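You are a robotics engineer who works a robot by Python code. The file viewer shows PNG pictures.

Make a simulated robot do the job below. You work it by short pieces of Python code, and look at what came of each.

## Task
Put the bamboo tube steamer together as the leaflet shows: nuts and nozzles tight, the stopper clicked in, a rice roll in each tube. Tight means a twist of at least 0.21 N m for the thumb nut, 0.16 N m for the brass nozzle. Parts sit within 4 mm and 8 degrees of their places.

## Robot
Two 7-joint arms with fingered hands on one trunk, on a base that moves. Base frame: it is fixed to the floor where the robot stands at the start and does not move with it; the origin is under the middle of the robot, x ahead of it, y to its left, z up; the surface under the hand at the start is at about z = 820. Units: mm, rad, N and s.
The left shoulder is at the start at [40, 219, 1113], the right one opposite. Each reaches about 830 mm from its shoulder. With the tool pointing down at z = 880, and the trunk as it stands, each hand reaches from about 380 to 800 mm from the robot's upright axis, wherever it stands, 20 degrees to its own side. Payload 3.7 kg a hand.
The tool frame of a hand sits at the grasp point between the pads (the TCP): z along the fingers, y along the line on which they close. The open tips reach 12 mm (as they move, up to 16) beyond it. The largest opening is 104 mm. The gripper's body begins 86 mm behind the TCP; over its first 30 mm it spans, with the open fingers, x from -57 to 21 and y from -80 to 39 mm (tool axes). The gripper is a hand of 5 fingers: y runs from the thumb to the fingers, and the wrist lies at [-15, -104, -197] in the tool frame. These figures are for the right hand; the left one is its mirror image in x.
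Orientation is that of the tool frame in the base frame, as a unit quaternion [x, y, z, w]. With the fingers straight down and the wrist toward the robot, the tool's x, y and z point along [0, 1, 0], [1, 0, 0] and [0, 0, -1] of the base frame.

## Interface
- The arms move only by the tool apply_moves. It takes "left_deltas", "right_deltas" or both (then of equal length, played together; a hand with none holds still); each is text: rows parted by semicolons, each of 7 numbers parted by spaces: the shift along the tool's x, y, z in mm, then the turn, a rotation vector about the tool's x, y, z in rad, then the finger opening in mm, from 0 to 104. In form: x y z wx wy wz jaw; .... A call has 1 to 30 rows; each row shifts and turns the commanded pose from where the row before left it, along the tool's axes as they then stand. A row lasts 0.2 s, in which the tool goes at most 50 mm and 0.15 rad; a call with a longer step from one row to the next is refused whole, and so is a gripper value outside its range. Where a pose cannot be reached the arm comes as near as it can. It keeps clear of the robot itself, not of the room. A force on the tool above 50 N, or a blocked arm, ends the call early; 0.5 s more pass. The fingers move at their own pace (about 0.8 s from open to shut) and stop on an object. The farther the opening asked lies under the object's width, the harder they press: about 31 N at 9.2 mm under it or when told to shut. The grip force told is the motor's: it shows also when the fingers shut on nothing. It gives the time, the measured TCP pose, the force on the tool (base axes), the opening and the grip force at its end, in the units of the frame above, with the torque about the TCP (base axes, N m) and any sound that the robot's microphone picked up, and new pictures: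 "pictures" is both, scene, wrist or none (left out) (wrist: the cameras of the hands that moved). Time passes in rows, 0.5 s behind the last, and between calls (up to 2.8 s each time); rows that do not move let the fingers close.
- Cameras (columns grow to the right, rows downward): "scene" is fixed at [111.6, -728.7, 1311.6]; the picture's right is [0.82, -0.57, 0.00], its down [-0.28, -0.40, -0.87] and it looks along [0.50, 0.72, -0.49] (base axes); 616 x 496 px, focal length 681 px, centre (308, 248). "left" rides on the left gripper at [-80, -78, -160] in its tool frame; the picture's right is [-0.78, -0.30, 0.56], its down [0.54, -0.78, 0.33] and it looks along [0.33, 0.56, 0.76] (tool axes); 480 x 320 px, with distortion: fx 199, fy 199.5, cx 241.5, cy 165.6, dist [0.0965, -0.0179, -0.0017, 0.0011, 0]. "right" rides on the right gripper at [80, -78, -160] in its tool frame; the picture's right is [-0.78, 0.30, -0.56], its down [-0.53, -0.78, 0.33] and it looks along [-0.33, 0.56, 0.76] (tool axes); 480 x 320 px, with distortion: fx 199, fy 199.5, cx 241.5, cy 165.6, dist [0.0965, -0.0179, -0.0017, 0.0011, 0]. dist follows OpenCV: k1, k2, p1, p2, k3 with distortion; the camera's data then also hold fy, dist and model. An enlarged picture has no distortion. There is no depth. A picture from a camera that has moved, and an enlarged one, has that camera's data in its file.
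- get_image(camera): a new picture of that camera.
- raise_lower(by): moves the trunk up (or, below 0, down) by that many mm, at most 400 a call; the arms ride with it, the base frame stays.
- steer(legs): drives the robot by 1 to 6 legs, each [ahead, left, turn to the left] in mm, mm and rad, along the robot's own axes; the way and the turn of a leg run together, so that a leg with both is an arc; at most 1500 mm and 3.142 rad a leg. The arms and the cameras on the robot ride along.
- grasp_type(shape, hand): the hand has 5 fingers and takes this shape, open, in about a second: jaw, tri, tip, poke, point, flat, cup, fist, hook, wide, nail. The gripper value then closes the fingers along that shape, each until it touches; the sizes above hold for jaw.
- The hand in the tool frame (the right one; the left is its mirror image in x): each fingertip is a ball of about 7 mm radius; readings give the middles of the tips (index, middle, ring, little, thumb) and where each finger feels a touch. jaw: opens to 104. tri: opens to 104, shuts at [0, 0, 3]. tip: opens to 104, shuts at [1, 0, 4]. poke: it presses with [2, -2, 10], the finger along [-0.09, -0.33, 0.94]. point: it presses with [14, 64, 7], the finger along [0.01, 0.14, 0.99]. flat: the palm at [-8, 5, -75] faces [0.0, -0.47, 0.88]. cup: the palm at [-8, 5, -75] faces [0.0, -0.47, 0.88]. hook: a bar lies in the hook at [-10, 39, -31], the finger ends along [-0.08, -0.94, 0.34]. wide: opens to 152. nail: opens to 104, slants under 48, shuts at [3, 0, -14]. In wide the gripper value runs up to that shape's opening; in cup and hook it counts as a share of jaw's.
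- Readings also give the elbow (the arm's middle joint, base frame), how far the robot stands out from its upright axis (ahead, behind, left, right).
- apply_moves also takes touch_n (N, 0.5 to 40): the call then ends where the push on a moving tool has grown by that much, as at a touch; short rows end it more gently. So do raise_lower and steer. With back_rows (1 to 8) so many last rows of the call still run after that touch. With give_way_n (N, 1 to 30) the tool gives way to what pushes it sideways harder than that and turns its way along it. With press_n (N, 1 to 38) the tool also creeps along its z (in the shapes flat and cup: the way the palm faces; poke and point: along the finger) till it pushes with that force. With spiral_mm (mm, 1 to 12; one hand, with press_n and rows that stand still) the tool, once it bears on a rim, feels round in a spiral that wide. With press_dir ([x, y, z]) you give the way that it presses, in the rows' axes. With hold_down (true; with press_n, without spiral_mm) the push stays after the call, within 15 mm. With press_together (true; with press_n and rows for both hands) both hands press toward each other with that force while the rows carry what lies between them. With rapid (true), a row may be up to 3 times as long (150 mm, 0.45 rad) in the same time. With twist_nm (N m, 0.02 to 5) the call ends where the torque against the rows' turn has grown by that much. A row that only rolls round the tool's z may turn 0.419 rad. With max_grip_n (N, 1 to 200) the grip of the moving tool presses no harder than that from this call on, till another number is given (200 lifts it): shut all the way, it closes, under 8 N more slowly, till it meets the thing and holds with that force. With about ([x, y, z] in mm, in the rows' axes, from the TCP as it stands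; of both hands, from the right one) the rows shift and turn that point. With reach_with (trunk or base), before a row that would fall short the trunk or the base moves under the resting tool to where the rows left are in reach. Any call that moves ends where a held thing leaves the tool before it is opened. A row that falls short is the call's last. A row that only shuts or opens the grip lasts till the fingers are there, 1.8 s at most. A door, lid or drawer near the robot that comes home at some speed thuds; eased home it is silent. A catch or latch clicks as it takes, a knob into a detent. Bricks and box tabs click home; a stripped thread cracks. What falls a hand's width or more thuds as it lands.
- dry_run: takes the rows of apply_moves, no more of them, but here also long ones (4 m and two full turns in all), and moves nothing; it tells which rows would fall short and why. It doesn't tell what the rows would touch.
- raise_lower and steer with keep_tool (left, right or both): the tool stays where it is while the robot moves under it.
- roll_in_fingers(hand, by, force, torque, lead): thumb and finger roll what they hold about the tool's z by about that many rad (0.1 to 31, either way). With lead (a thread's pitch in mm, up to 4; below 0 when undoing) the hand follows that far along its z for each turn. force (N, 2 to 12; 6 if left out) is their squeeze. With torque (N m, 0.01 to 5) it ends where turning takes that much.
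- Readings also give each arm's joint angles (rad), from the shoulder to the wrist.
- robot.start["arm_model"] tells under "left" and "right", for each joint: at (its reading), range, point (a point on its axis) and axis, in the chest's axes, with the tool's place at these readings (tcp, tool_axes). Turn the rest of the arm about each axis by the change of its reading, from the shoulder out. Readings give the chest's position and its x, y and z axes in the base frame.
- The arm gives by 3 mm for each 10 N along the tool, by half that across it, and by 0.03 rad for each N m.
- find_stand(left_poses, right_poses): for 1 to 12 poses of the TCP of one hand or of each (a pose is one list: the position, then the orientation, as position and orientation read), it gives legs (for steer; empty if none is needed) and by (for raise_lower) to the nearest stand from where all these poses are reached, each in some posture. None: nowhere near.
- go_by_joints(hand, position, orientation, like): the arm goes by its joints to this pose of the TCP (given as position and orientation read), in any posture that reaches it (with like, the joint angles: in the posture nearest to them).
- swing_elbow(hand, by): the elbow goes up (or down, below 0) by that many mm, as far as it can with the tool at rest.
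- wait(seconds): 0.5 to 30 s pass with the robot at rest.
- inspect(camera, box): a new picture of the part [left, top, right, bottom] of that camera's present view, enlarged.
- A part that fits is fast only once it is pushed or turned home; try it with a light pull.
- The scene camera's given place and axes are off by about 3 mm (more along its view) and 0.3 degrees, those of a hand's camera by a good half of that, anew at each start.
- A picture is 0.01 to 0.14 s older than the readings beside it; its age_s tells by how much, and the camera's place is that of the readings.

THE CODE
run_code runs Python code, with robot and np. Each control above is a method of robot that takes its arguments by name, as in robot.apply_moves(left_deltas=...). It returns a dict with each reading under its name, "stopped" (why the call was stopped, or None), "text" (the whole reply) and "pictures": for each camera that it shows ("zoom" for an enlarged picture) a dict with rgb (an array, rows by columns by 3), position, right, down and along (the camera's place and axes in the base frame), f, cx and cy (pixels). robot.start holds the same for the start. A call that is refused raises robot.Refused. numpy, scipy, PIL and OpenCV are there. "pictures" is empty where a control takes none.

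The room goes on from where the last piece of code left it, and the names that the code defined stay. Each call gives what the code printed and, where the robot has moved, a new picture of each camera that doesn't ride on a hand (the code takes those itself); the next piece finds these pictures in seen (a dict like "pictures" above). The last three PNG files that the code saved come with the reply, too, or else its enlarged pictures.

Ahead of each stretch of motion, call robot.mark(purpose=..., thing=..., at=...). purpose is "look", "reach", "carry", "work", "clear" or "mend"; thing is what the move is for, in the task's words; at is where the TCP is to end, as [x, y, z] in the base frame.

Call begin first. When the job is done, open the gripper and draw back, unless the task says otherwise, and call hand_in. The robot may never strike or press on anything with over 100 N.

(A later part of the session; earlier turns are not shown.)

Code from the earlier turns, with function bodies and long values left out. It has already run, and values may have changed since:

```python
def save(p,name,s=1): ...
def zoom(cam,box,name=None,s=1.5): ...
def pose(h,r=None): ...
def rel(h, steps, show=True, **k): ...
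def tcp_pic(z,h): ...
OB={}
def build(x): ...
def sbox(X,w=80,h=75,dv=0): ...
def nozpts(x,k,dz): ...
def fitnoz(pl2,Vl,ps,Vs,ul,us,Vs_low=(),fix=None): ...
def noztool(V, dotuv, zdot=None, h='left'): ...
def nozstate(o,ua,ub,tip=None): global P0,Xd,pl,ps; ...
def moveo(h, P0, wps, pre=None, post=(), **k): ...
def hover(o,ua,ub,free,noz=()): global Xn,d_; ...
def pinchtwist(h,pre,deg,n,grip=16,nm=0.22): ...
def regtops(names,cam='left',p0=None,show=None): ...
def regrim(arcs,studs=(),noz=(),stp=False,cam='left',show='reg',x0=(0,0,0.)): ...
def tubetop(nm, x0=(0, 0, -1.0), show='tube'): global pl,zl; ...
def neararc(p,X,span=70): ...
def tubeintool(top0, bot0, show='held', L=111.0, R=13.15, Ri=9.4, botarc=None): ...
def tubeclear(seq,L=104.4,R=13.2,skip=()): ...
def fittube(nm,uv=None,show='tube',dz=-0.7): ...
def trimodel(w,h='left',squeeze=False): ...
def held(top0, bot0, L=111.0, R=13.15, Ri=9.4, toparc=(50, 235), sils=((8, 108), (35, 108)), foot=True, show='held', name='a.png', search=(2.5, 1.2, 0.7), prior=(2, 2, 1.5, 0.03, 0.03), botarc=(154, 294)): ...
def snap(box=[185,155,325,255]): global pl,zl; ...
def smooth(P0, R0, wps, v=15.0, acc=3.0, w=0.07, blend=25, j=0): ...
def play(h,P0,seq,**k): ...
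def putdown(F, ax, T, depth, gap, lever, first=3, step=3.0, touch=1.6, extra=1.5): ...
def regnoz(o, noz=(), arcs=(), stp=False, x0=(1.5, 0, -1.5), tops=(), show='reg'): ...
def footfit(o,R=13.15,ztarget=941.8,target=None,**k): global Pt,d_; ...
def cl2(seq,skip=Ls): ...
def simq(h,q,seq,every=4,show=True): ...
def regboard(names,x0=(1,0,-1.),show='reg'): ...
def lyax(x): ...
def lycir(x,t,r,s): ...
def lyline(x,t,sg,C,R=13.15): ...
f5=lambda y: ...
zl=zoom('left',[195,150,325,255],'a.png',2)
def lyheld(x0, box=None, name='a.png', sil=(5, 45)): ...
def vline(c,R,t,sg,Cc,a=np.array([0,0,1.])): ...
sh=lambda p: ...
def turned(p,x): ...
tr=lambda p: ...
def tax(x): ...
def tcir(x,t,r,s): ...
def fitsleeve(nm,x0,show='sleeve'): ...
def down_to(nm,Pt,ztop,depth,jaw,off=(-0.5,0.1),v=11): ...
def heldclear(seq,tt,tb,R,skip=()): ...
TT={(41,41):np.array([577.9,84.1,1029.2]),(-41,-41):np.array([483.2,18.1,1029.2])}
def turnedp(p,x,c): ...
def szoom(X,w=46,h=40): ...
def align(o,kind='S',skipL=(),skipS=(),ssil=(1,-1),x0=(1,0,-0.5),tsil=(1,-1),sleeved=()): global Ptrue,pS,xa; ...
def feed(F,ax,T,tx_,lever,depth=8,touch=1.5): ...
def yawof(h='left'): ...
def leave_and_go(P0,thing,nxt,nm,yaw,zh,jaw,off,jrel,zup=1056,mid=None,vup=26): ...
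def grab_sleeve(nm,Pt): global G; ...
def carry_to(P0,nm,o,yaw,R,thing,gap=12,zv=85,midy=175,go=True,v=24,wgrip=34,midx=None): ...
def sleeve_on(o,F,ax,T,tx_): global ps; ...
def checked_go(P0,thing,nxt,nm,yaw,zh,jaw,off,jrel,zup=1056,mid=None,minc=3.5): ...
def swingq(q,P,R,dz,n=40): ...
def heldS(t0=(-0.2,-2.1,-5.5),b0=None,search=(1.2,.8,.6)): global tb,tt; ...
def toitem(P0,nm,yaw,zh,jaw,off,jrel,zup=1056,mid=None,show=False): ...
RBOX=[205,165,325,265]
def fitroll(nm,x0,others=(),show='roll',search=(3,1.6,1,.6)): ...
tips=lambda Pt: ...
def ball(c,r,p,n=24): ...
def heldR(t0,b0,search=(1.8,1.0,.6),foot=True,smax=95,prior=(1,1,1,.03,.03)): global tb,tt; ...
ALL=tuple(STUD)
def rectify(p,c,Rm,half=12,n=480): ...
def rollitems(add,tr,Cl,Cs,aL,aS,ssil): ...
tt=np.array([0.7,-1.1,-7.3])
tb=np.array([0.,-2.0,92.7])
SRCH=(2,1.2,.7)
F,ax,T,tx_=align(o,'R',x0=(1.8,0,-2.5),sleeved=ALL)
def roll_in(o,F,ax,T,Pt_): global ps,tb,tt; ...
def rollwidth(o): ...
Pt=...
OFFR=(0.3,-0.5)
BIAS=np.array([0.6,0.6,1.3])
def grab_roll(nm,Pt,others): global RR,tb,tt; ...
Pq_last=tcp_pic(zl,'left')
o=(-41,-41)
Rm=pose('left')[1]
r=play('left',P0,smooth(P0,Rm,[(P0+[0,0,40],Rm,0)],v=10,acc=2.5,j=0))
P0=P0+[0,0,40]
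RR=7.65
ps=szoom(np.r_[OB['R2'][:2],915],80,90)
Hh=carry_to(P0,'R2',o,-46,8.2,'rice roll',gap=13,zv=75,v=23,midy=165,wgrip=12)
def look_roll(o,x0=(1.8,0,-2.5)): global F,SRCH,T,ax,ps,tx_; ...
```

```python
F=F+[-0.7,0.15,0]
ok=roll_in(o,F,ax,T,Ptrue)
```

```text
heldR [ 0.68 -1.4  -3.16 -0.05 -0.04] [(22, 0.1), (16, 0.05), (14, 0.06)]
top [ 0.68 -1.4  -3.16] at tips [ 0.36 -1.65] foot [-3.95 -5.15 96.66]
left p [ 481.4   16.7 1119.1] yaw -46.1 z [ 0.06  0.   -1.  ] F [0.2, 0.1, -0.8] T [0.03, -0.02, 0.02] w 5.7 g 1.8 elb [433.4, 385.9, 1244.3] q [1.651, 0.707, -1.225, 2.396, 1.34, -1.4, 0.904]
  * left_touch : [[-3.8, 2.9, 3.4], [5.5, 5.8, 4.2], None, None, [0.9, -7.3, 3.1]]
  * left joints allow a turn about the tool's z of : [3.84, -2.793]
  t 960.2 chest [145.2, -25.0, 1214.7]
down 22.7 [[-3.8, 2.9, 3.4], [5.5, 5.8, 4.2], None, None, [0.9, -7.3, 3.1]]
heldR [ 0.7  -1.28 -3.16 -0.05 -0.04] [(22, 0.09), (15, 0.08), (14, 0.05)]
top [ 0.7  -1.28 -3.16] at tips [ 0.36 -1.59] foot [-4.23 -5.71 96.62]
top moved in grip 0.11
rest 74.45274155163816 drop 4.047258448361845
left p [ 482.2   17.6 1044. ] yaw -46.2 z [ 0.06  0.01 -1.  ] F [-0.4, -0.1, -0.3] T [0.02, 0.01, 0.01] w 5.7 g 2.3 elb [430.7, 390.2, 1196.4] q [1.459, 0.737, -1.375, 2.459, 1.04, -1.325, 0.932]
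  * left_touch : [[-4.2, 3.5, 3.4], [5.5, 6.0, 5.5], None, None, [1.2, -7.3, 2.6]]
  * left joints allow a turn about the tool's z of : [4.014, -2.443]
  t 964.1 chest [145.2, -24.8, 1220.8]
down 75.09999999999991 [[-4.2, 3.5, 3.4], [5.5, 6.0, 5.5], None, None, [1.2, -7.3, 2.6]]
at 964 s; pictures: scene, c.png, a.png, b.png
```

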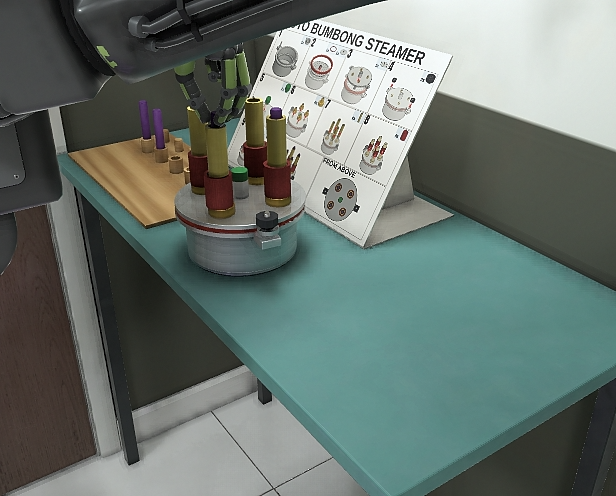

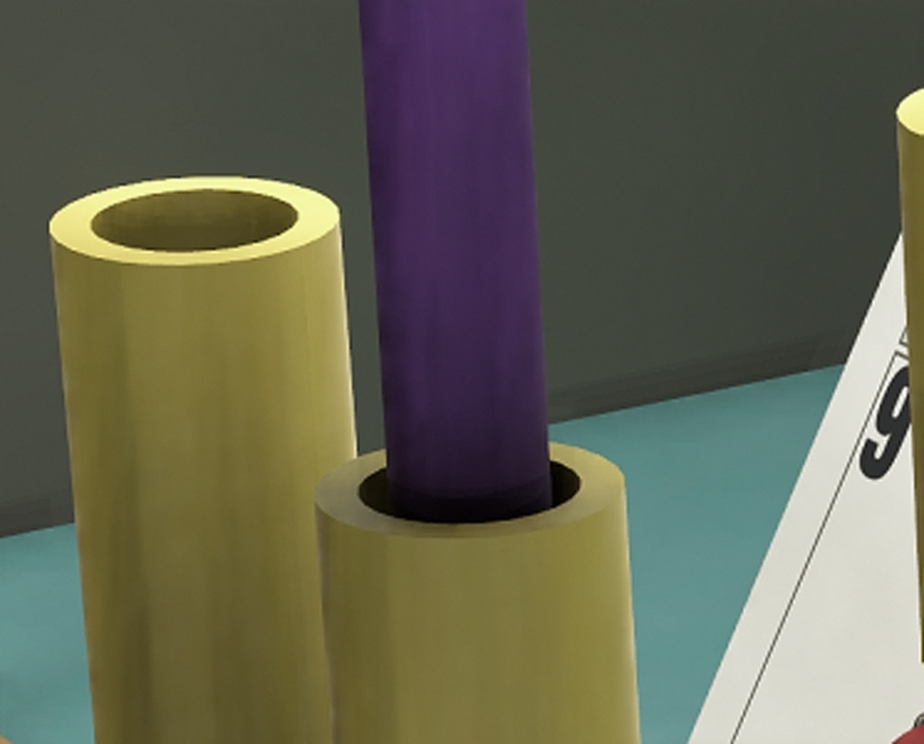

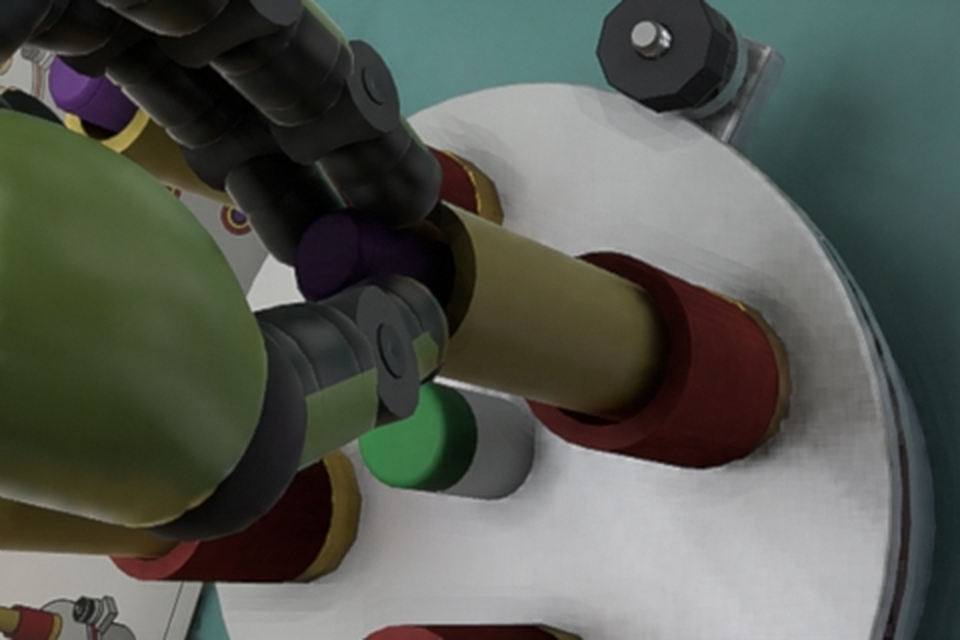

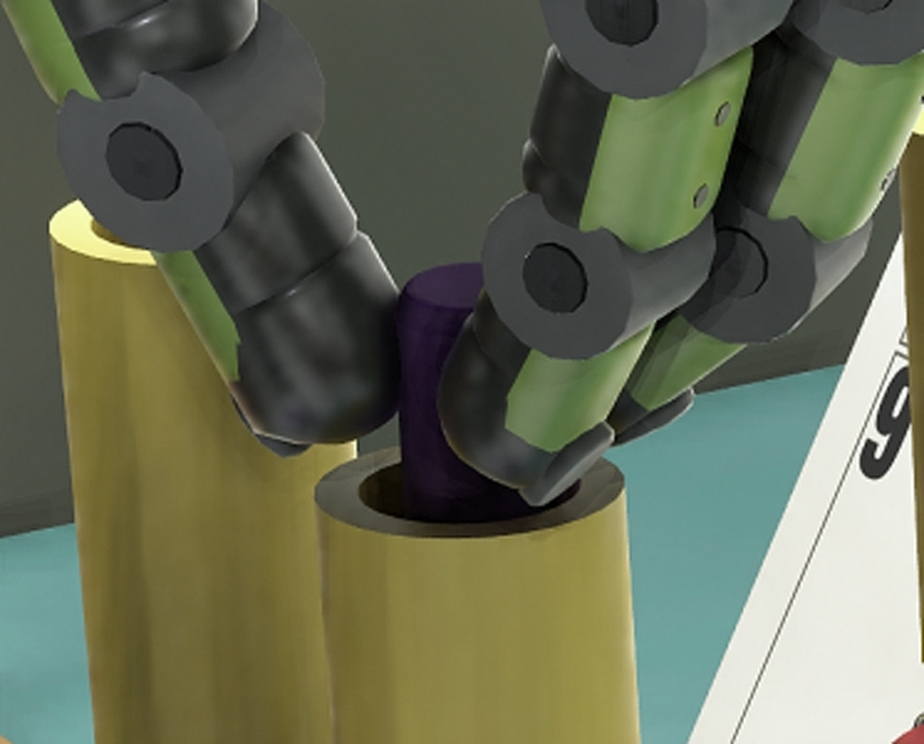

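```python
OB.pop('R2'); OB['Q-41-41']=[*TT[o][:2],8.5,1042]
P0=np.r_[TT[o][:2],1042.6]-pose('left')[1].apply([0.4,-1.5,0])
H=checked_go(P0,'rice roll','rice roll','R3',-35,950,27,OFFR,27,zup=1068,mid=[530,200,1068],minc=1)
if H is not None:
    RR=7.95; snap(RBOX); Pt=fitroll('R3',np.array([0.7,0.4,-2.5]),('H2','H4')); rollwidth(o)
```

```text
1 14 ('Q-41-41', 'thumb', 17.3) ('Q-41-41', 'index', 16.7) every row is in reach
left p [ 481.5   17.  1070.4] yaw -46.2 z [ 0.06  0.01 -1.  ] F [-0.2, 1.2, -1.3] T [0.0, 0.0, -0.03] w 27.3 g 0.1 elb [431.0, 392.3, 1212.7] q [1.518, 0.726, -1.319, 2.449, 1.14, -1.354, 0.927]
  * left joints allow a turn about the tool's z of : [4.014, -1.92]
  t 965.6 chest [145.0, -25.0, 1220.9]
left p [568.4 430.7 951.2] yaw -35.0 z [ 0. -0. -1.] F [-0.5, 0.5, 0.5] T [0.05, 0.01, -0.01] w 27.3 g 0.1 elb [203.8, 509.8, 1209.6] q [1.114, 1.573, -1.316, 1.672, 1.957, -0.826, -0.7]
  * left joints allow a turn about the tool's z of : [2.443, -3.142]
  t 969.6 chest [143.7, -24.0, 1213.3]
roll [ 0.53  1.81 -3.63 -0.26 -0.67] [(24, 0.07), (14, 0.09), (14, 0.23), (20, 0.17), (17, 0.03), (21, 0.06), (19, 0.28), (15, 0.14), (18, 0.28)]
tcp (roll frame) [570.48 432.79 948.51] roll top in tool [-1.4   1.23 21.91]
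roll (-41, -41): dx, R [0.25 9.45] [(8, 0.02), (8, 0.06)]
top at 1041.0816366621386
at 970 s; pictures: scene, a.png, b.png
```

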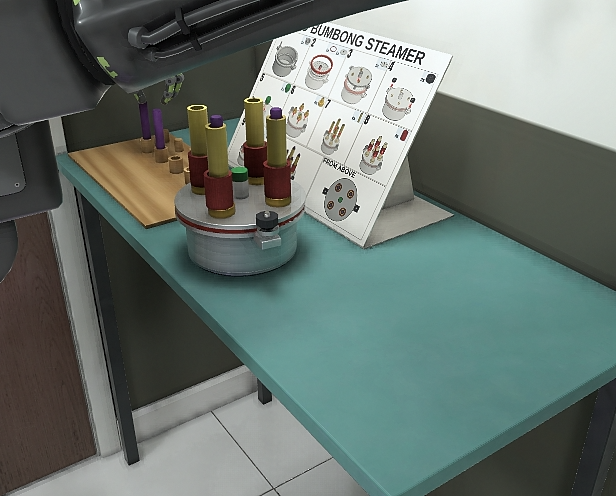

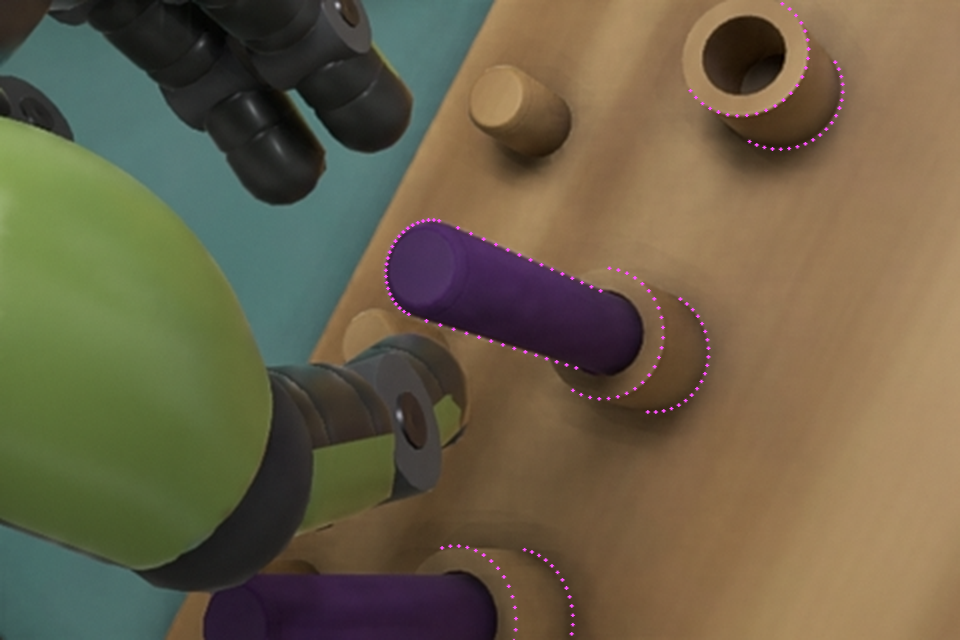

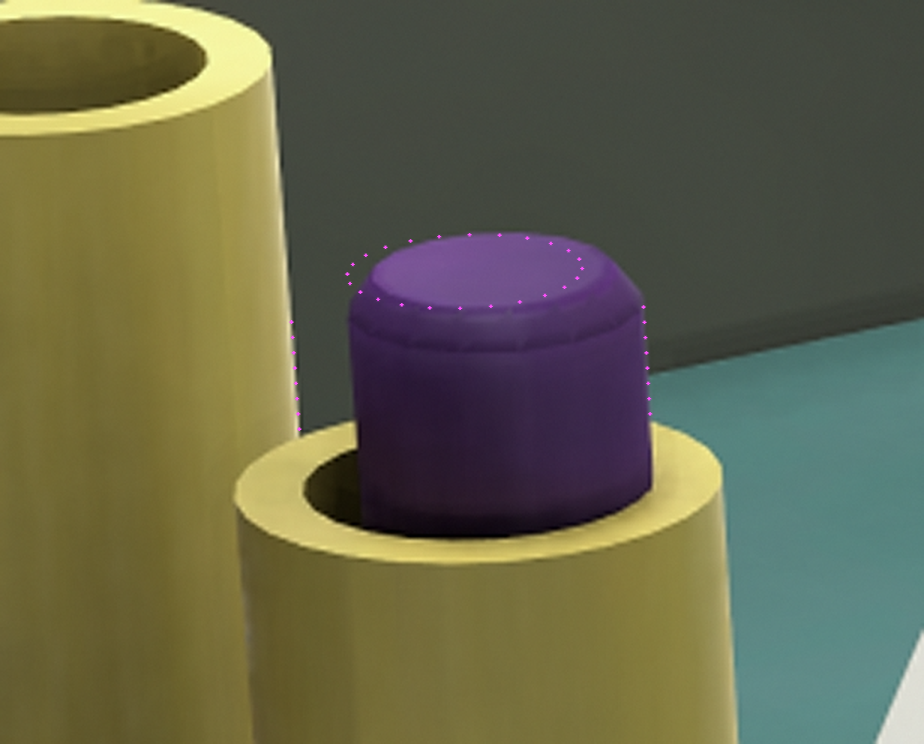

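```python
BIAS=np.array([0.1,0.1,0.2]); Pq_last=tcp_pic(zl,'left')
P0=grab_roll('R3',Pt,('H2','H4'))
```

```text
left p [567.2 428.9 924.7] yaw -35.0 z [-0.01  0.   -1.  ] F [0.9, 0.4, -0.3] T [-0.03, -0.01, 0.0] w 27.3 g 0.0 elb [206.7, 510.5, 1203.2] q [1.068, 1.548, -1.346, 1.66, 1.955, -0.761, -0.721]
  * left joints allow a turn about the tool's z of : [2.443, -3.142]
  t 970.9 chest [143.8, -24.0, 1213.3]
roll [ 1.64  0.93 -1.49 -0.06 -0.77] [(24, 0.04), (14, 0.06), (14, 0.18), (19, 0.15), (16, 0.07), (21, 0.08), (18, 0.16), (18, 0.11), (19, 0.24)]
tcp (roll frame) [570.36 430.1  922.54] roll top in tool [ 0.88 -0.18 -4.07]
error [ 0.49  0.26 -1.24]
left p [567.7 429.1 925.1] yaw -34.8 z [-0.01  0.   -1.  ] F [0.1, -0.3, 0.7] T [0.0, -0.01, -0.01] w 5.4 g 2.0 elb [206.7, 510.5, 1203.2] q [1.07, 1.548, -1.344, 1.658, 1.955, -0.763, -0.721]
  * left_mean force : [0.1, -0.13, -0.2]
  * left_touch : [[-2.6, 4.1, 4.2], [7.7, 6.4, 4.1], None, None, [1.7, -7.3, 2.3]]
  * right_mean force : [-0.16, -0.2, 0.21]
  * left joints allow a turn about the tool's z of : [2.443, -3.142]
  t 972.2 chest [143.7, -23.9, 1213.3]
[[-8.8, 5.7, 3.6], [9.5, 13.1, 3.7], [24.6, -6.9, -55.3], [35.9, -7.8, -62.0], [0.2, -13.1, 3.2]]
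heldR [ 0.76 -1.3  -5.31  0.01  0.01] [(24, 0.04), (15, 0.02), (13, 0.04)]
top [ 0.76 -1.3  -5.31] at tips [ 0.88 -1.17] foot [ 2.01  0.17 94.67]
at 972 s; pictures: scene, b.png, a.png
```

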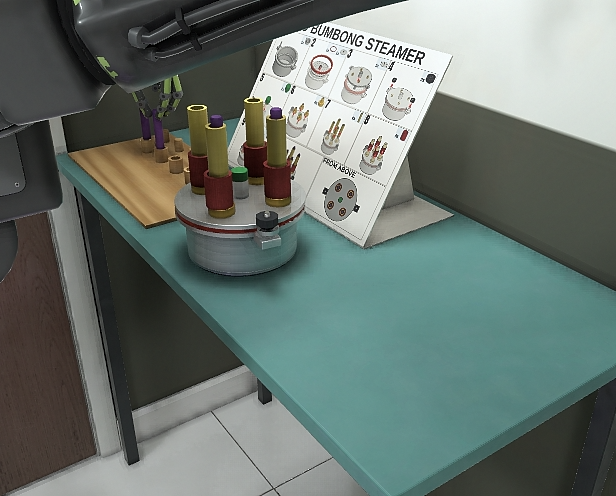

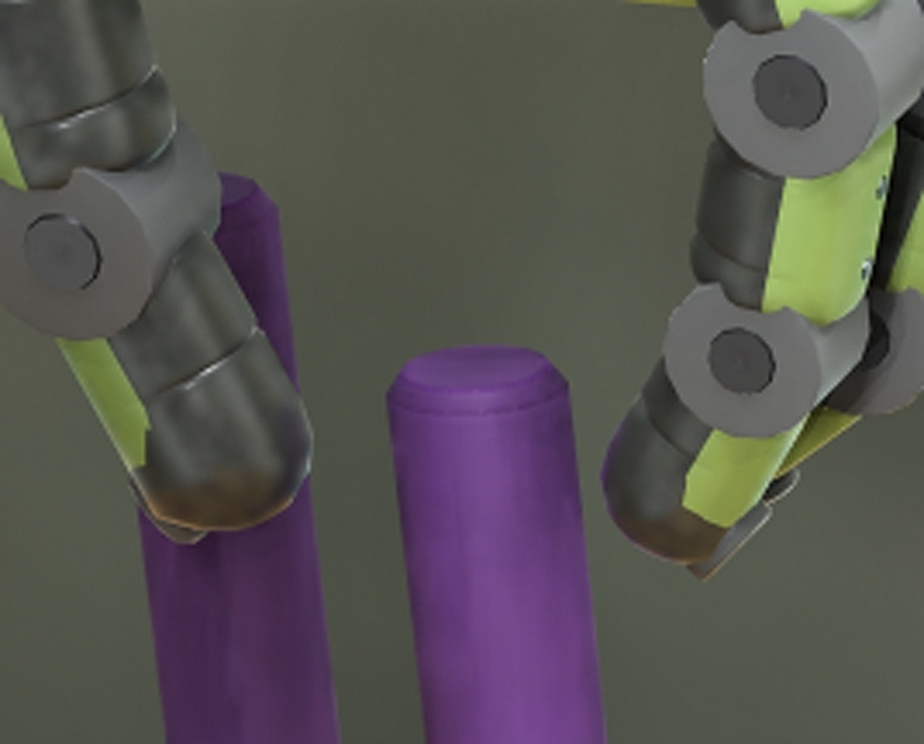

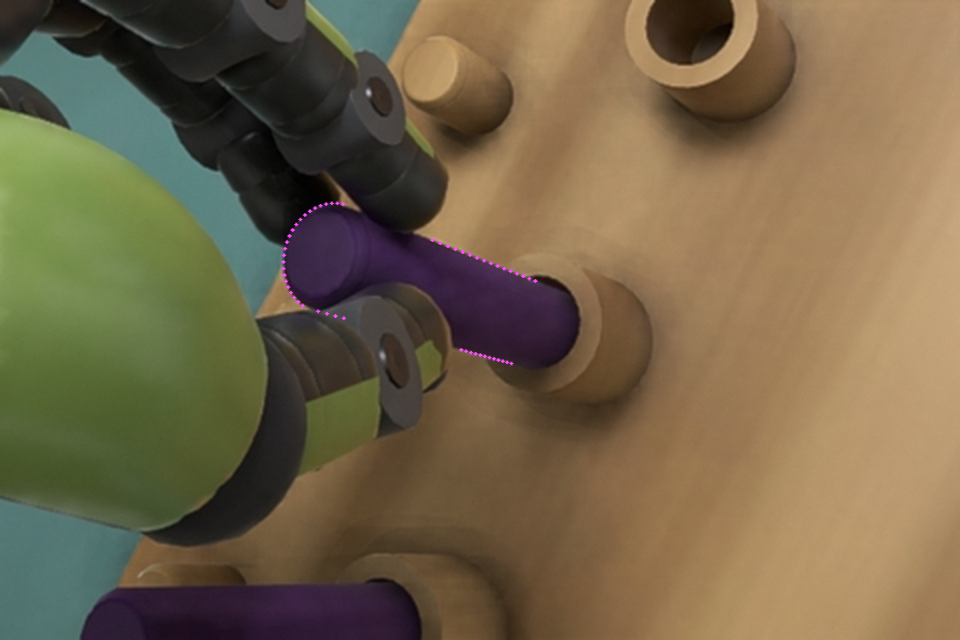

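```python
o=(41,41); robot.mark(purpose='carry',thing='rice roll',at=[578,85,1138])
Rm=pose('left')[1]
r=play('left',P0,smooth(P0,Rm,[(P0+[0,0,38],Rm,0)],v=10,acc=2.5,j=0)); print(r.get('left_touch')); P0=P0+[0,0,38]
RR=7.65; snap(RBOX); heldR(np.array([1.2,-1.0,-4.6]),np.array([1.5,0,95.4]),foot=False,smax=90,search=(2.5,1.2,.6),prior=(1,1,.3,.03,.03))
ps=szoom(np.r_[OB['R3'][:2],915],80,90); save(ps,'b.png',1.5)
```

```text
left p [568.  429.1 962.7] yaw -34.8 z [-0.01  0.   -1.  ] F [0.1, 0.1, 0.6] T [-0.05, 0.03, 0.01] w 4.7 g 2.2 elb [202.4, 512.7, 1210.6] q [1.117, 1.574, -1.281, 1.684, 1.934, -0.864, -0.663]
  * left_touch : [[-2.8, 3.8, 4.3], [6.8, 7.1, 4.1], None, None, [1.4, -6.5, 3.2]]
  * left joints allow a turn about the tool's z of : [2.443, -3.316]
  t 974.1 chest [143.7, -24.0, 1213.3]
tips [-8.8, 5.7, 3.6] [9.5, 13.1, 3.7] [0.1, -11.9, 3.1]
[[-2.8, 3.8, 4.3], [6.8, 7.1, 4.1], None, None, [1.4, -6.5, 3.2]]
heldR [ 1.38 -0.77 -4.69  0.01 -0.  ] [(21, 0.07), (16, 0.05), (16, 0.06)]
top [ 1.38 -0.77 -4.69] at tips [ 1.43 -0.79] foot [ 1.99 -1.   95.31]
at 974 s; pictures: scene, a.png, b.png
```

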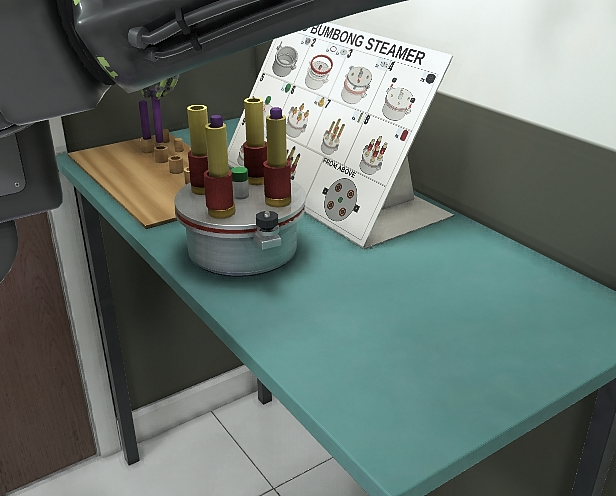

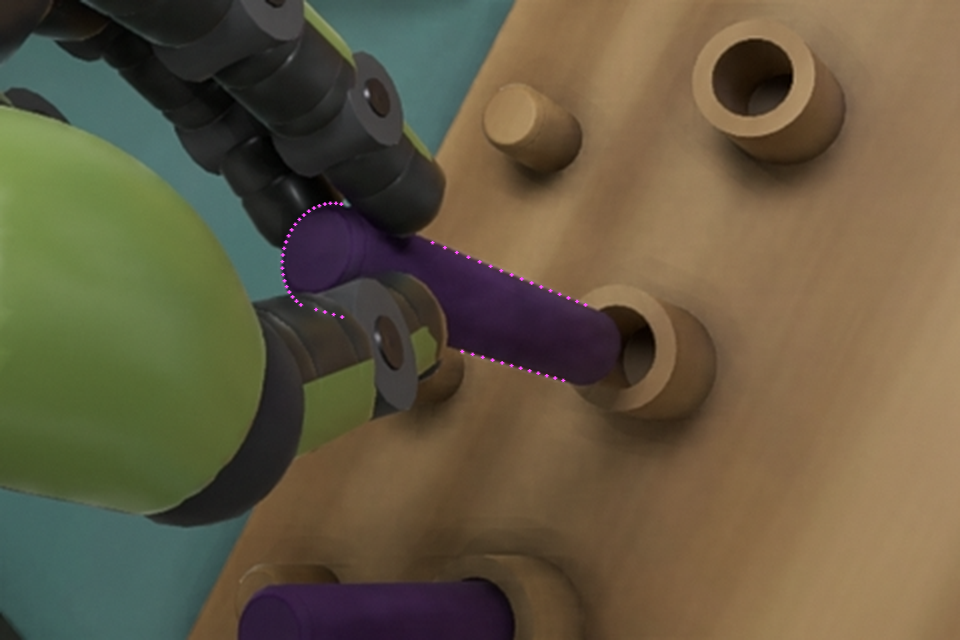

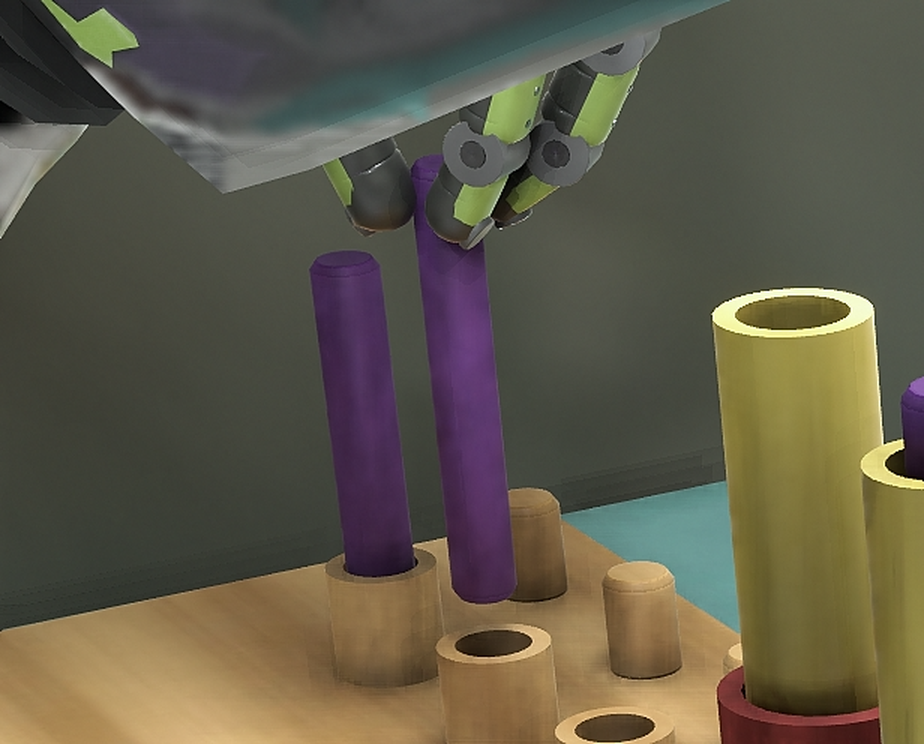

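```python
Hh=carry_to(P0,'R3',o,-42,8.2,'rice roll',gap=13,zv=45,v=23,midy=170,wgrip=12)
if Hh is not None: RS=6.95; look_roll(o,x0=(1.2,-0.4,-2))
```

```text
26 rows; hand ('wall', 'wrist', 49.0) held ('B4141', 'held', 12.7)
every row is in reach
left p [ 575.2   82.3 1140.3] yaw -41.8 z [-0. -0. -1.] F [-0.4, -0.8, -0.3] T [0.01, 0.02, -0.02] w 4.7 g 2.0 elb [410.7, 417.2, 1220.0] q [1.566, 0.829, -1.115, 2.066, 1.47, -1.403, 0.515]
  * left_touch : [[-3.7, 3.6, 4.0], [7.2, 6.8, 4.0], None, None, [2.6, -5.9, 3.3]]
  * left joints allow a turn about the tool's z of : [3.142, -2.967]
  t 980.2 chest [145.5, -25.4, 1214.0]
tips [-8.8, 5.7, 3.6] [9.5, 13.1, 3.7] [0.1, -11.9, 3.1]
[[-3.7, 3.6, 4.0], [7.2, 6.8, 4.0], None, None, [2.6, -5.9, 3.3]]
heldR [ 1.36 -0.71 -4.74  0.02  0.  ] [(19, 0.06), (15, 0.06), (14, 0.17), (20, 0.12)]
top [ 1.36 -0.71 -4.74] at tips [ 1.49 -0.68] foot [ 2.9  -0.41 95.25]
cam [ 0.6  0.3 -2.  -1.  -3.1  1.4] tcp [ 576.9   81.9 1139.5]
foot [ 578.68   84.04 1043.37] axis x100 [   0.3    0.8 -100. ] tube top [ 578.13   84.69 1029.2 ] tube axis x100 [  -0.5   -0.  -100. ] corr [-0.55  0.65] gap 14.2
{(-41, 41): [497.1, 98.7], (-41, -41): [483.1, 17.8], (41, 41): [578.1, 84.7], (41, -41): [564.3, 3.7]}
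in tool [ 2.   0.2 -3.9] [ 3.  -0.2 96.1]
at 980 s; pictures: scene, c.png, a.png, b.png
```

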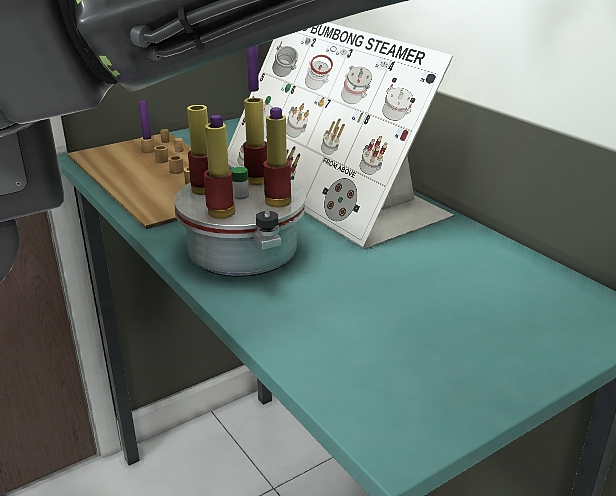

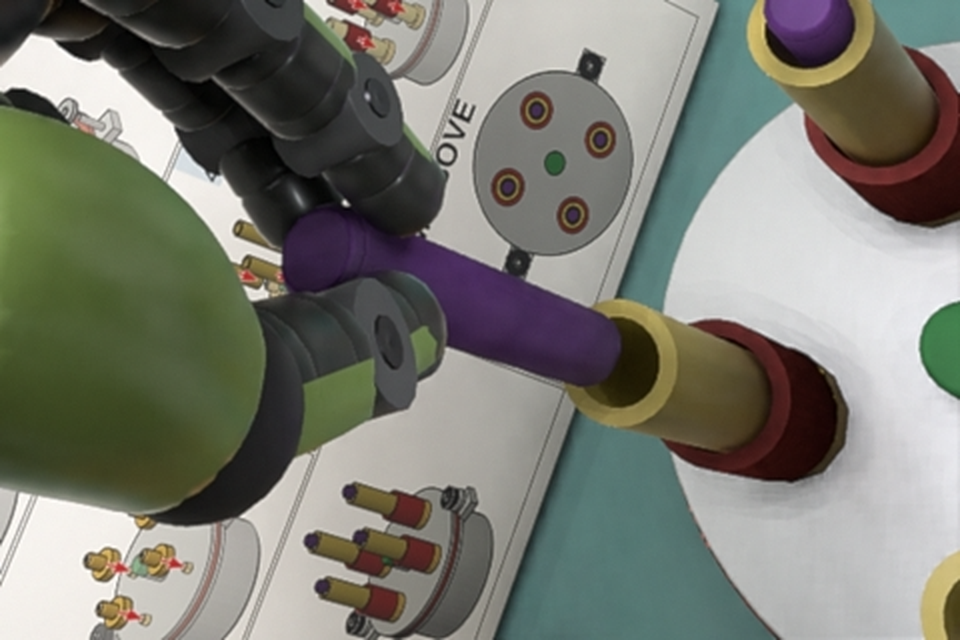

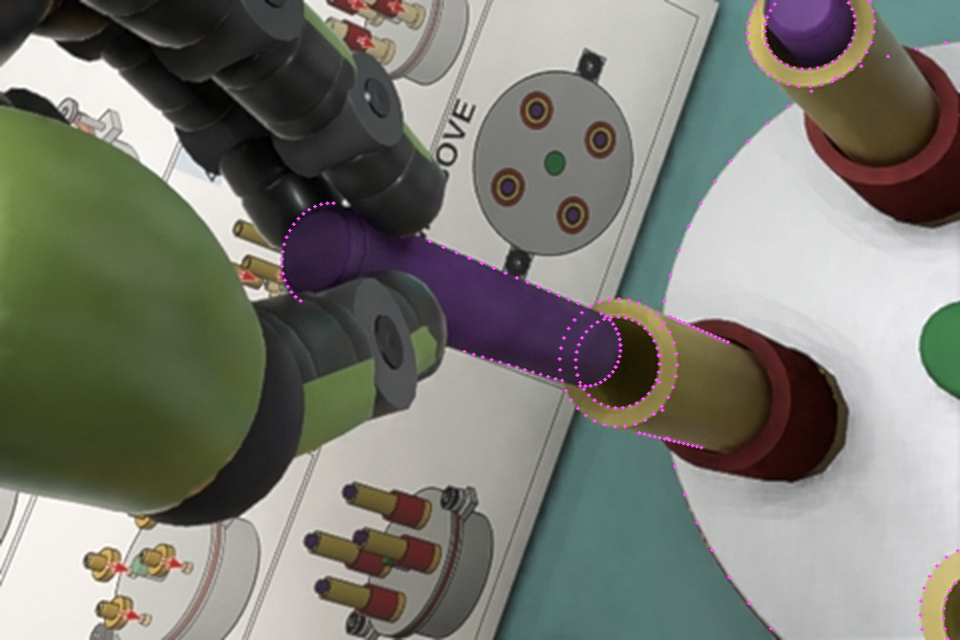

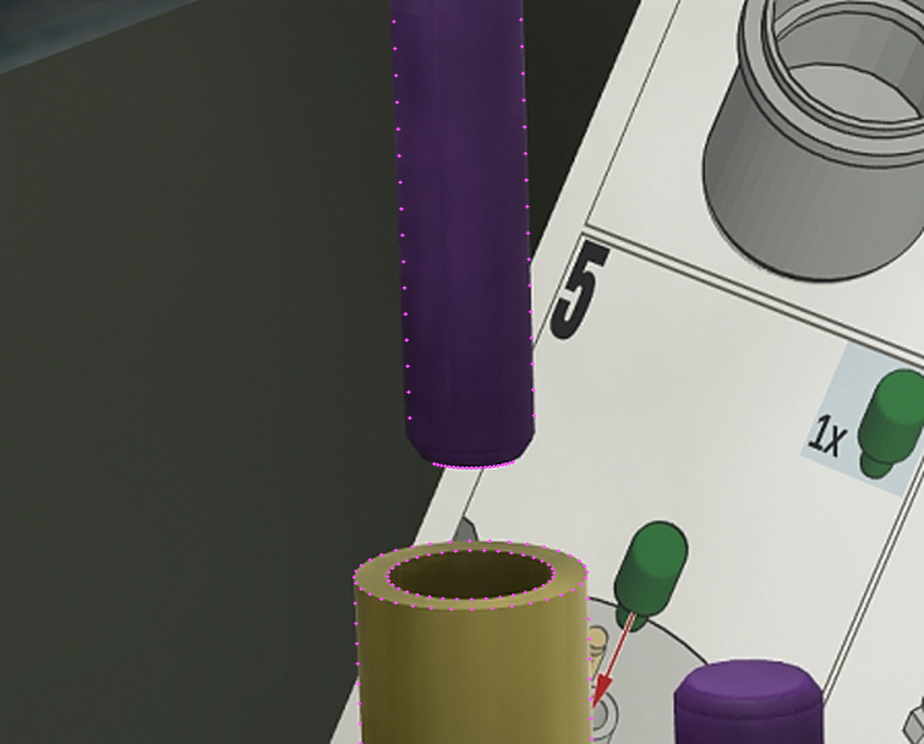

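```python
ok=roll_in(o,F,ax,T,Ptrue)
```

```text
heldR [ 2.02 -0.07 -3.85 -0.01 -0.02] [(19, 0.05), (15, 0.07), (15, 0.08)]
top [ 2.02 -0.07 -3.85] at tips [ 1.97 -0.22] foot [ 1.35 -1.95 96.13]
left p [ 574.    84.2 1117.2] yaw -41.8 z [-0. -0. -1.] F [0.3, -0.7, -0.3] T [0.0, -0.01, -0.01] w 4.7 g 2.0 elb [404.6, 419.2, 1211.8] q [1.513, 0.852, -1.133, 2.1, 1.421, -1.365, 0.518]
  * left_touch : [[-2.8, 4.4, 4.0], [6.7, 6.9, 3.8], None, None, [2.0, -6.0, 3.3]]
  * left joints allow a turn about the tool's z of : [3.316, -2.967]
  t 982.4 chest [145.5, -25.3, 1214.0]
down 23.1 [[-2.8, 4.4, 4.0], [6.7, 6.9, 3.8], None, None, [2.0, -6.0, 3.3]]
heldR [ 1.97 -0.06 -3.85 -0.   -0.02] [(20, 0.08), (15, 0.03), (13, 0.07)]
top [ 1.97 -0.06 -3.85] at tips [ 1.94 -0.19] foot [ 1.55 -1.77 96.13]
top moved in grip 0.05
rest 73.94338858856986 drop 4.55661141143014
left p [ 573.7   83.4 1044. ] yaw -41.8 z [-0.   -0.01 -1.  ] F [1.0, 0.7, -1.0] T [-0.02, 0.02, 0.01] w 4.7 g 2.7 elb [393.6, 432.9, 1174.2] q [1.34, 0.89, -1.201, 2.155, 1.243, -1.227, 0.527]
  * left_touch : [[-3.0, 3.8, 4.1], [7.2, 6.2, 4.4], None, None, [2.1, -5.8, 3.3]]
  * left joints allow a turn about the tool's z of : [3.316, -2.443]
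  t 986.2 chest [145.4, -25.3, 1214.0]
down 73.20000000000005 [[-3.0, 3.8, 4.1], [7.2, 6.2, 4.4], None, None, [2.1, -5.8, 3.3]]
at 986 s; pictures: scene, c.png, a.png, b.png
```

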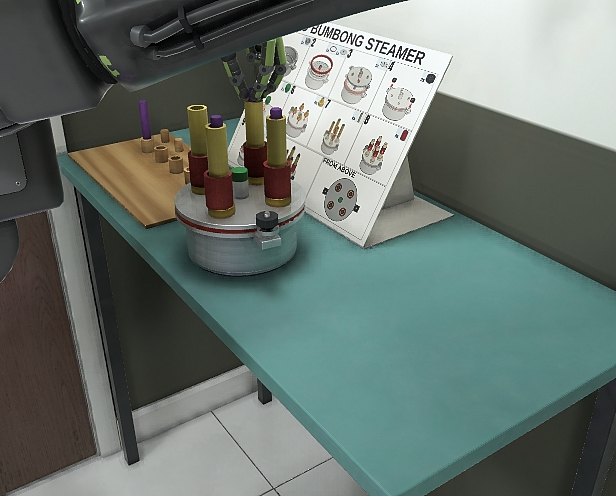

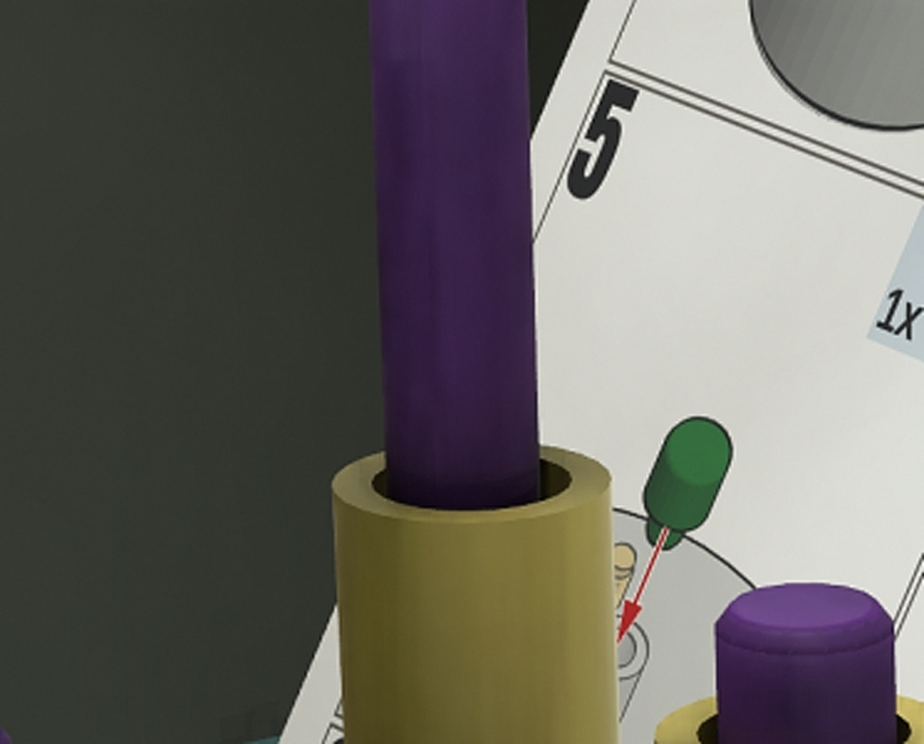

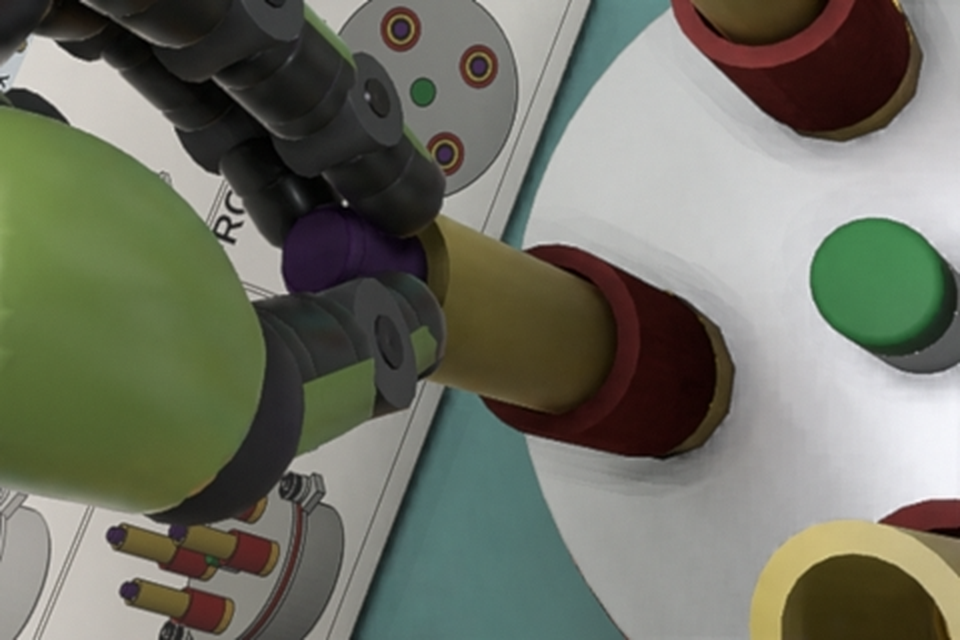

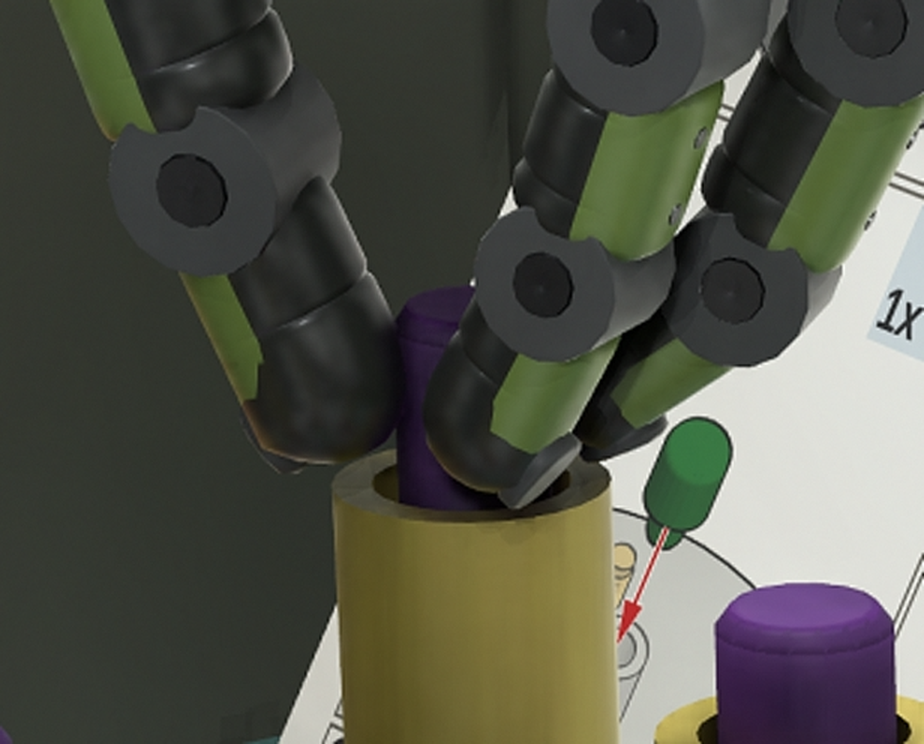

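```python
OB.pop('R3'); OB['Q4141']=[*TT[o][:2],8.5,1042]
P0=np.r_[TT[o][:2],1042.2]-pose('left')[1].apply([1.9,-0.2,0])
H=checked_go(P0,'rice roll','rice roll','R4',-5,950,27,OFFR,27,zup=1068,mid=[574,220,1062],minc=1)
if H is not None:
    RR=7.95; snap(RBOX); Pt=fitroll('R4',np.array([0.5,0.8,-2.8]),('H3','H2')); zoom('scene',sbox([531,50,1010],130,90),'b.png',1.5)
```

```text
1 14 ('Q4141', 'thumb', 18.7) ('Q4141', 'index', 15.1) every row is in reach
left p [ 574.1   83.8 1069.3] yaw -41.8 z [-0.   -0.01 -1.  ] F [0.6, -0.3, -0.5] T [-0.02, -0.02, 0.01] w 26.8 g 0.0 elb [399.7, 427.5, 1188.1] q [1.433, 0.885, -1.199, 2.142, 1.325, -1.262, 0.531]
  * left joints allow a turn about the tool's z of : [3.316, -2.967]
  t 987.8 chest [143.9, -24.7, 1209.9]
left p [569.  493.4 953.9] yaw -5.4 z [ 0. -0. -1.] F [0.0, 0.9, -0.4] T [0.04, 0.0, 0.02] w 26.8 g 0.0 elb [178.8, 515.8, 1216.1] q [1.098, 1.653, -1.325, 1.696, 1.623, -0.695, -0.068]
  * left joints allow a turn about the tool's z of : [2.618, -3.142]
  t 991.6 chest [143.8, -23.6, 1211.1]
roll [-0.7   0.98 -1.38  0.03 -0.66] [(24, 0.06), (14, 0.05), (14, 0.1), (22, 0.06), (19, 0.17), (24, 0.1), (20, 0.04), (24, 0.07), (19, 0.17)]
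tcp (roll frame) [569.66 496.68 949.91] roll top in tool [-1.97  0.59 23.31]
at 992 s; pictures: scene, a.png, b.png
```

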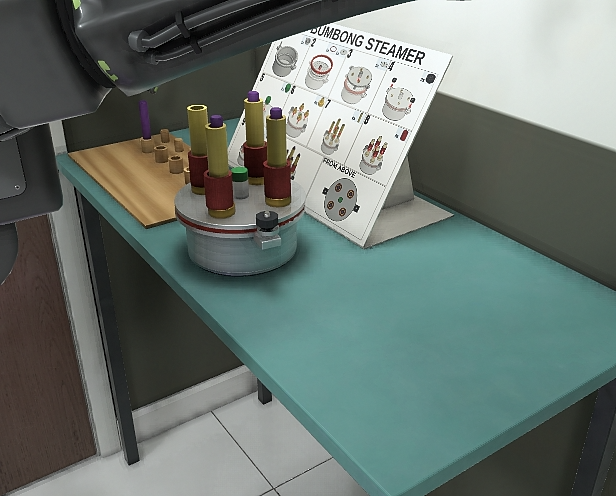

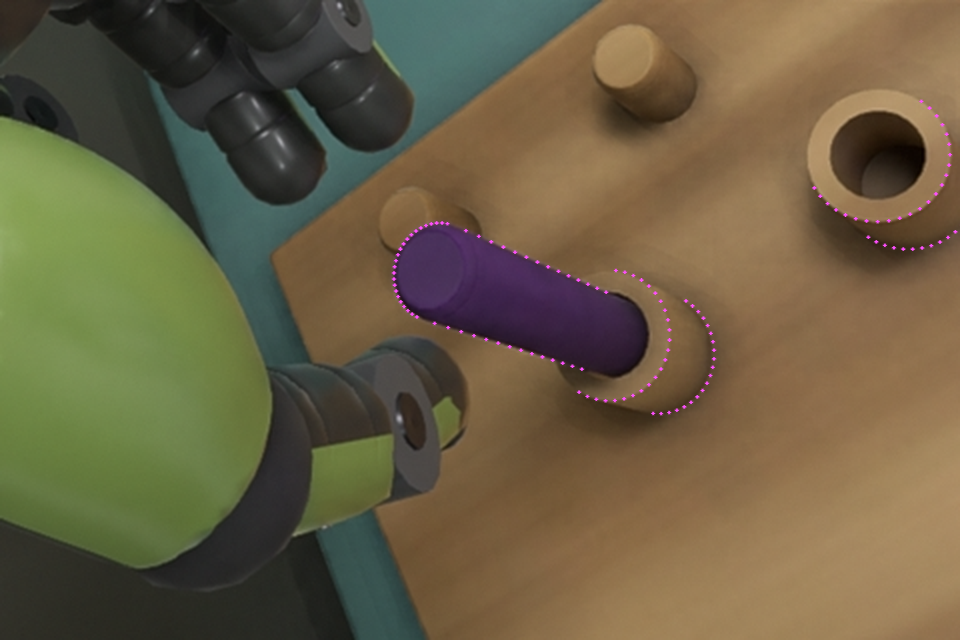

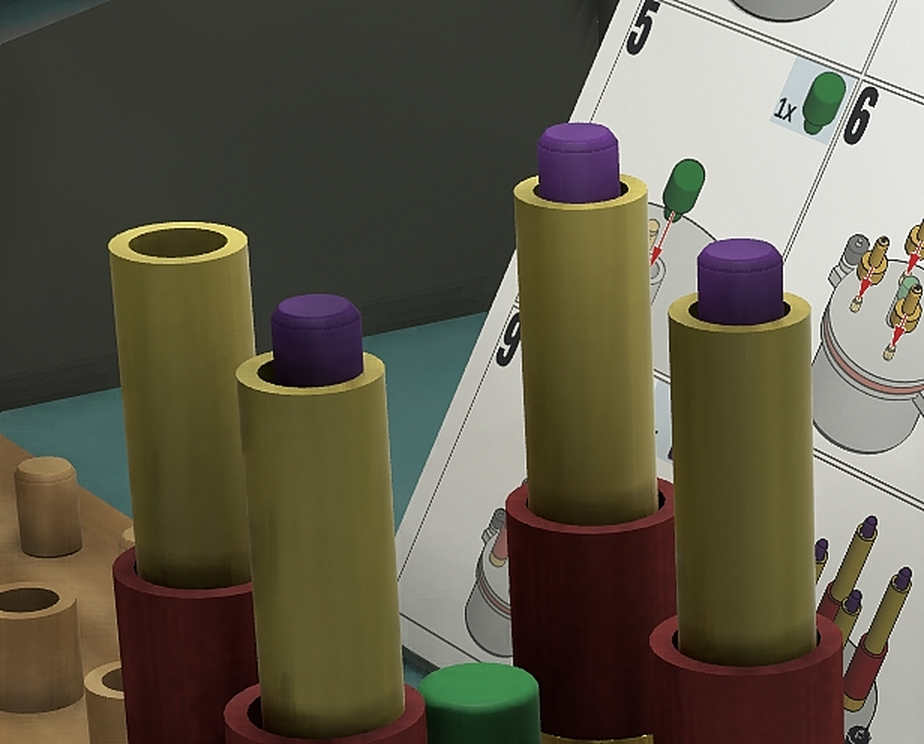

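```python
OFFR=(0.0,-0.5); Pq_last=tcp_pic(zl,'left')
P0=grab_roll('R4',Pt,('H3','H2'))
```

```text
left p [570.8 491.7 923. ] yaw -5.4 z [-0.01  0.   -1.  ] F [-0.4, 0.0, 0.3] T [-0.02, 0.02, 0.03] w 26.8 g 0.0 elb [186.8, 510.6, 1213.5] q [1.054, 1.621, -1.361, 1.677, 1.593, -0.623, -0.051]
  * left joints allow a turn about the tool's z of : [2.618, -3.142]
  t 992.8 chest [143.9, -23.5, 1211.1]
roll [-1.39  0.91 -1.96  0.04 -0.72] [(24, 0.04), (14, 0.04), (14, 0.08), (24, 0.05), (19, 0.25), (24, 0.13), (20, 0.07), (23, 0.1), (20, 0.13)]
tcp (roll frame) [571.05 493.71 921.98] roll top in tool [ 0.83 -1.01 -4.61]
error [-0.5   0.78 -0.68]
left p [570.7 491.8 923. ] yaw -5.4 z [-0.01  0.   -1.  ] F [-0.5, 0.4, 0.3] T [0.03, 0.01, 0.02] w 8.4 g 2.1 elb [186.8, 510.6, 1213.5] q [1.054, 1.621, -1.361, 1.677, 1.593, -0.623, -0.051]
  * left_mean force : [-0.03, 0.23, 0.13]
  * left_touch : [[-3.0, 3.7, 3.6], None, None, None, [1.9, -6.9, 3.2]]
  * right_mean force : [0.14, -0.09, -0.13]
  * left joints allow a turn about the tool's z of : [2.618, -3.142]
  t 994.1 chest [143.9, -23.5, 1211.1]
[[-8.9, 5.3, 4.1], [8.5, 13.6, 4.6], [24.9, -6.7, -54.9], [35.4, -8.1, -61.4], [0.5, -14.1, 2.6]]
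heldR [ 0.92 -0.65 -5.8   0.   -0.01] [(24, 0.06), (15, 0.02), (15, 0.04)]
top [ 0.92 -0.65 -5.8 ] at tips [ 0.93 -0.77] foot [ 0.94 -1.89 94.19]
at 994 s; pictures: scene, b.png, a.png
```

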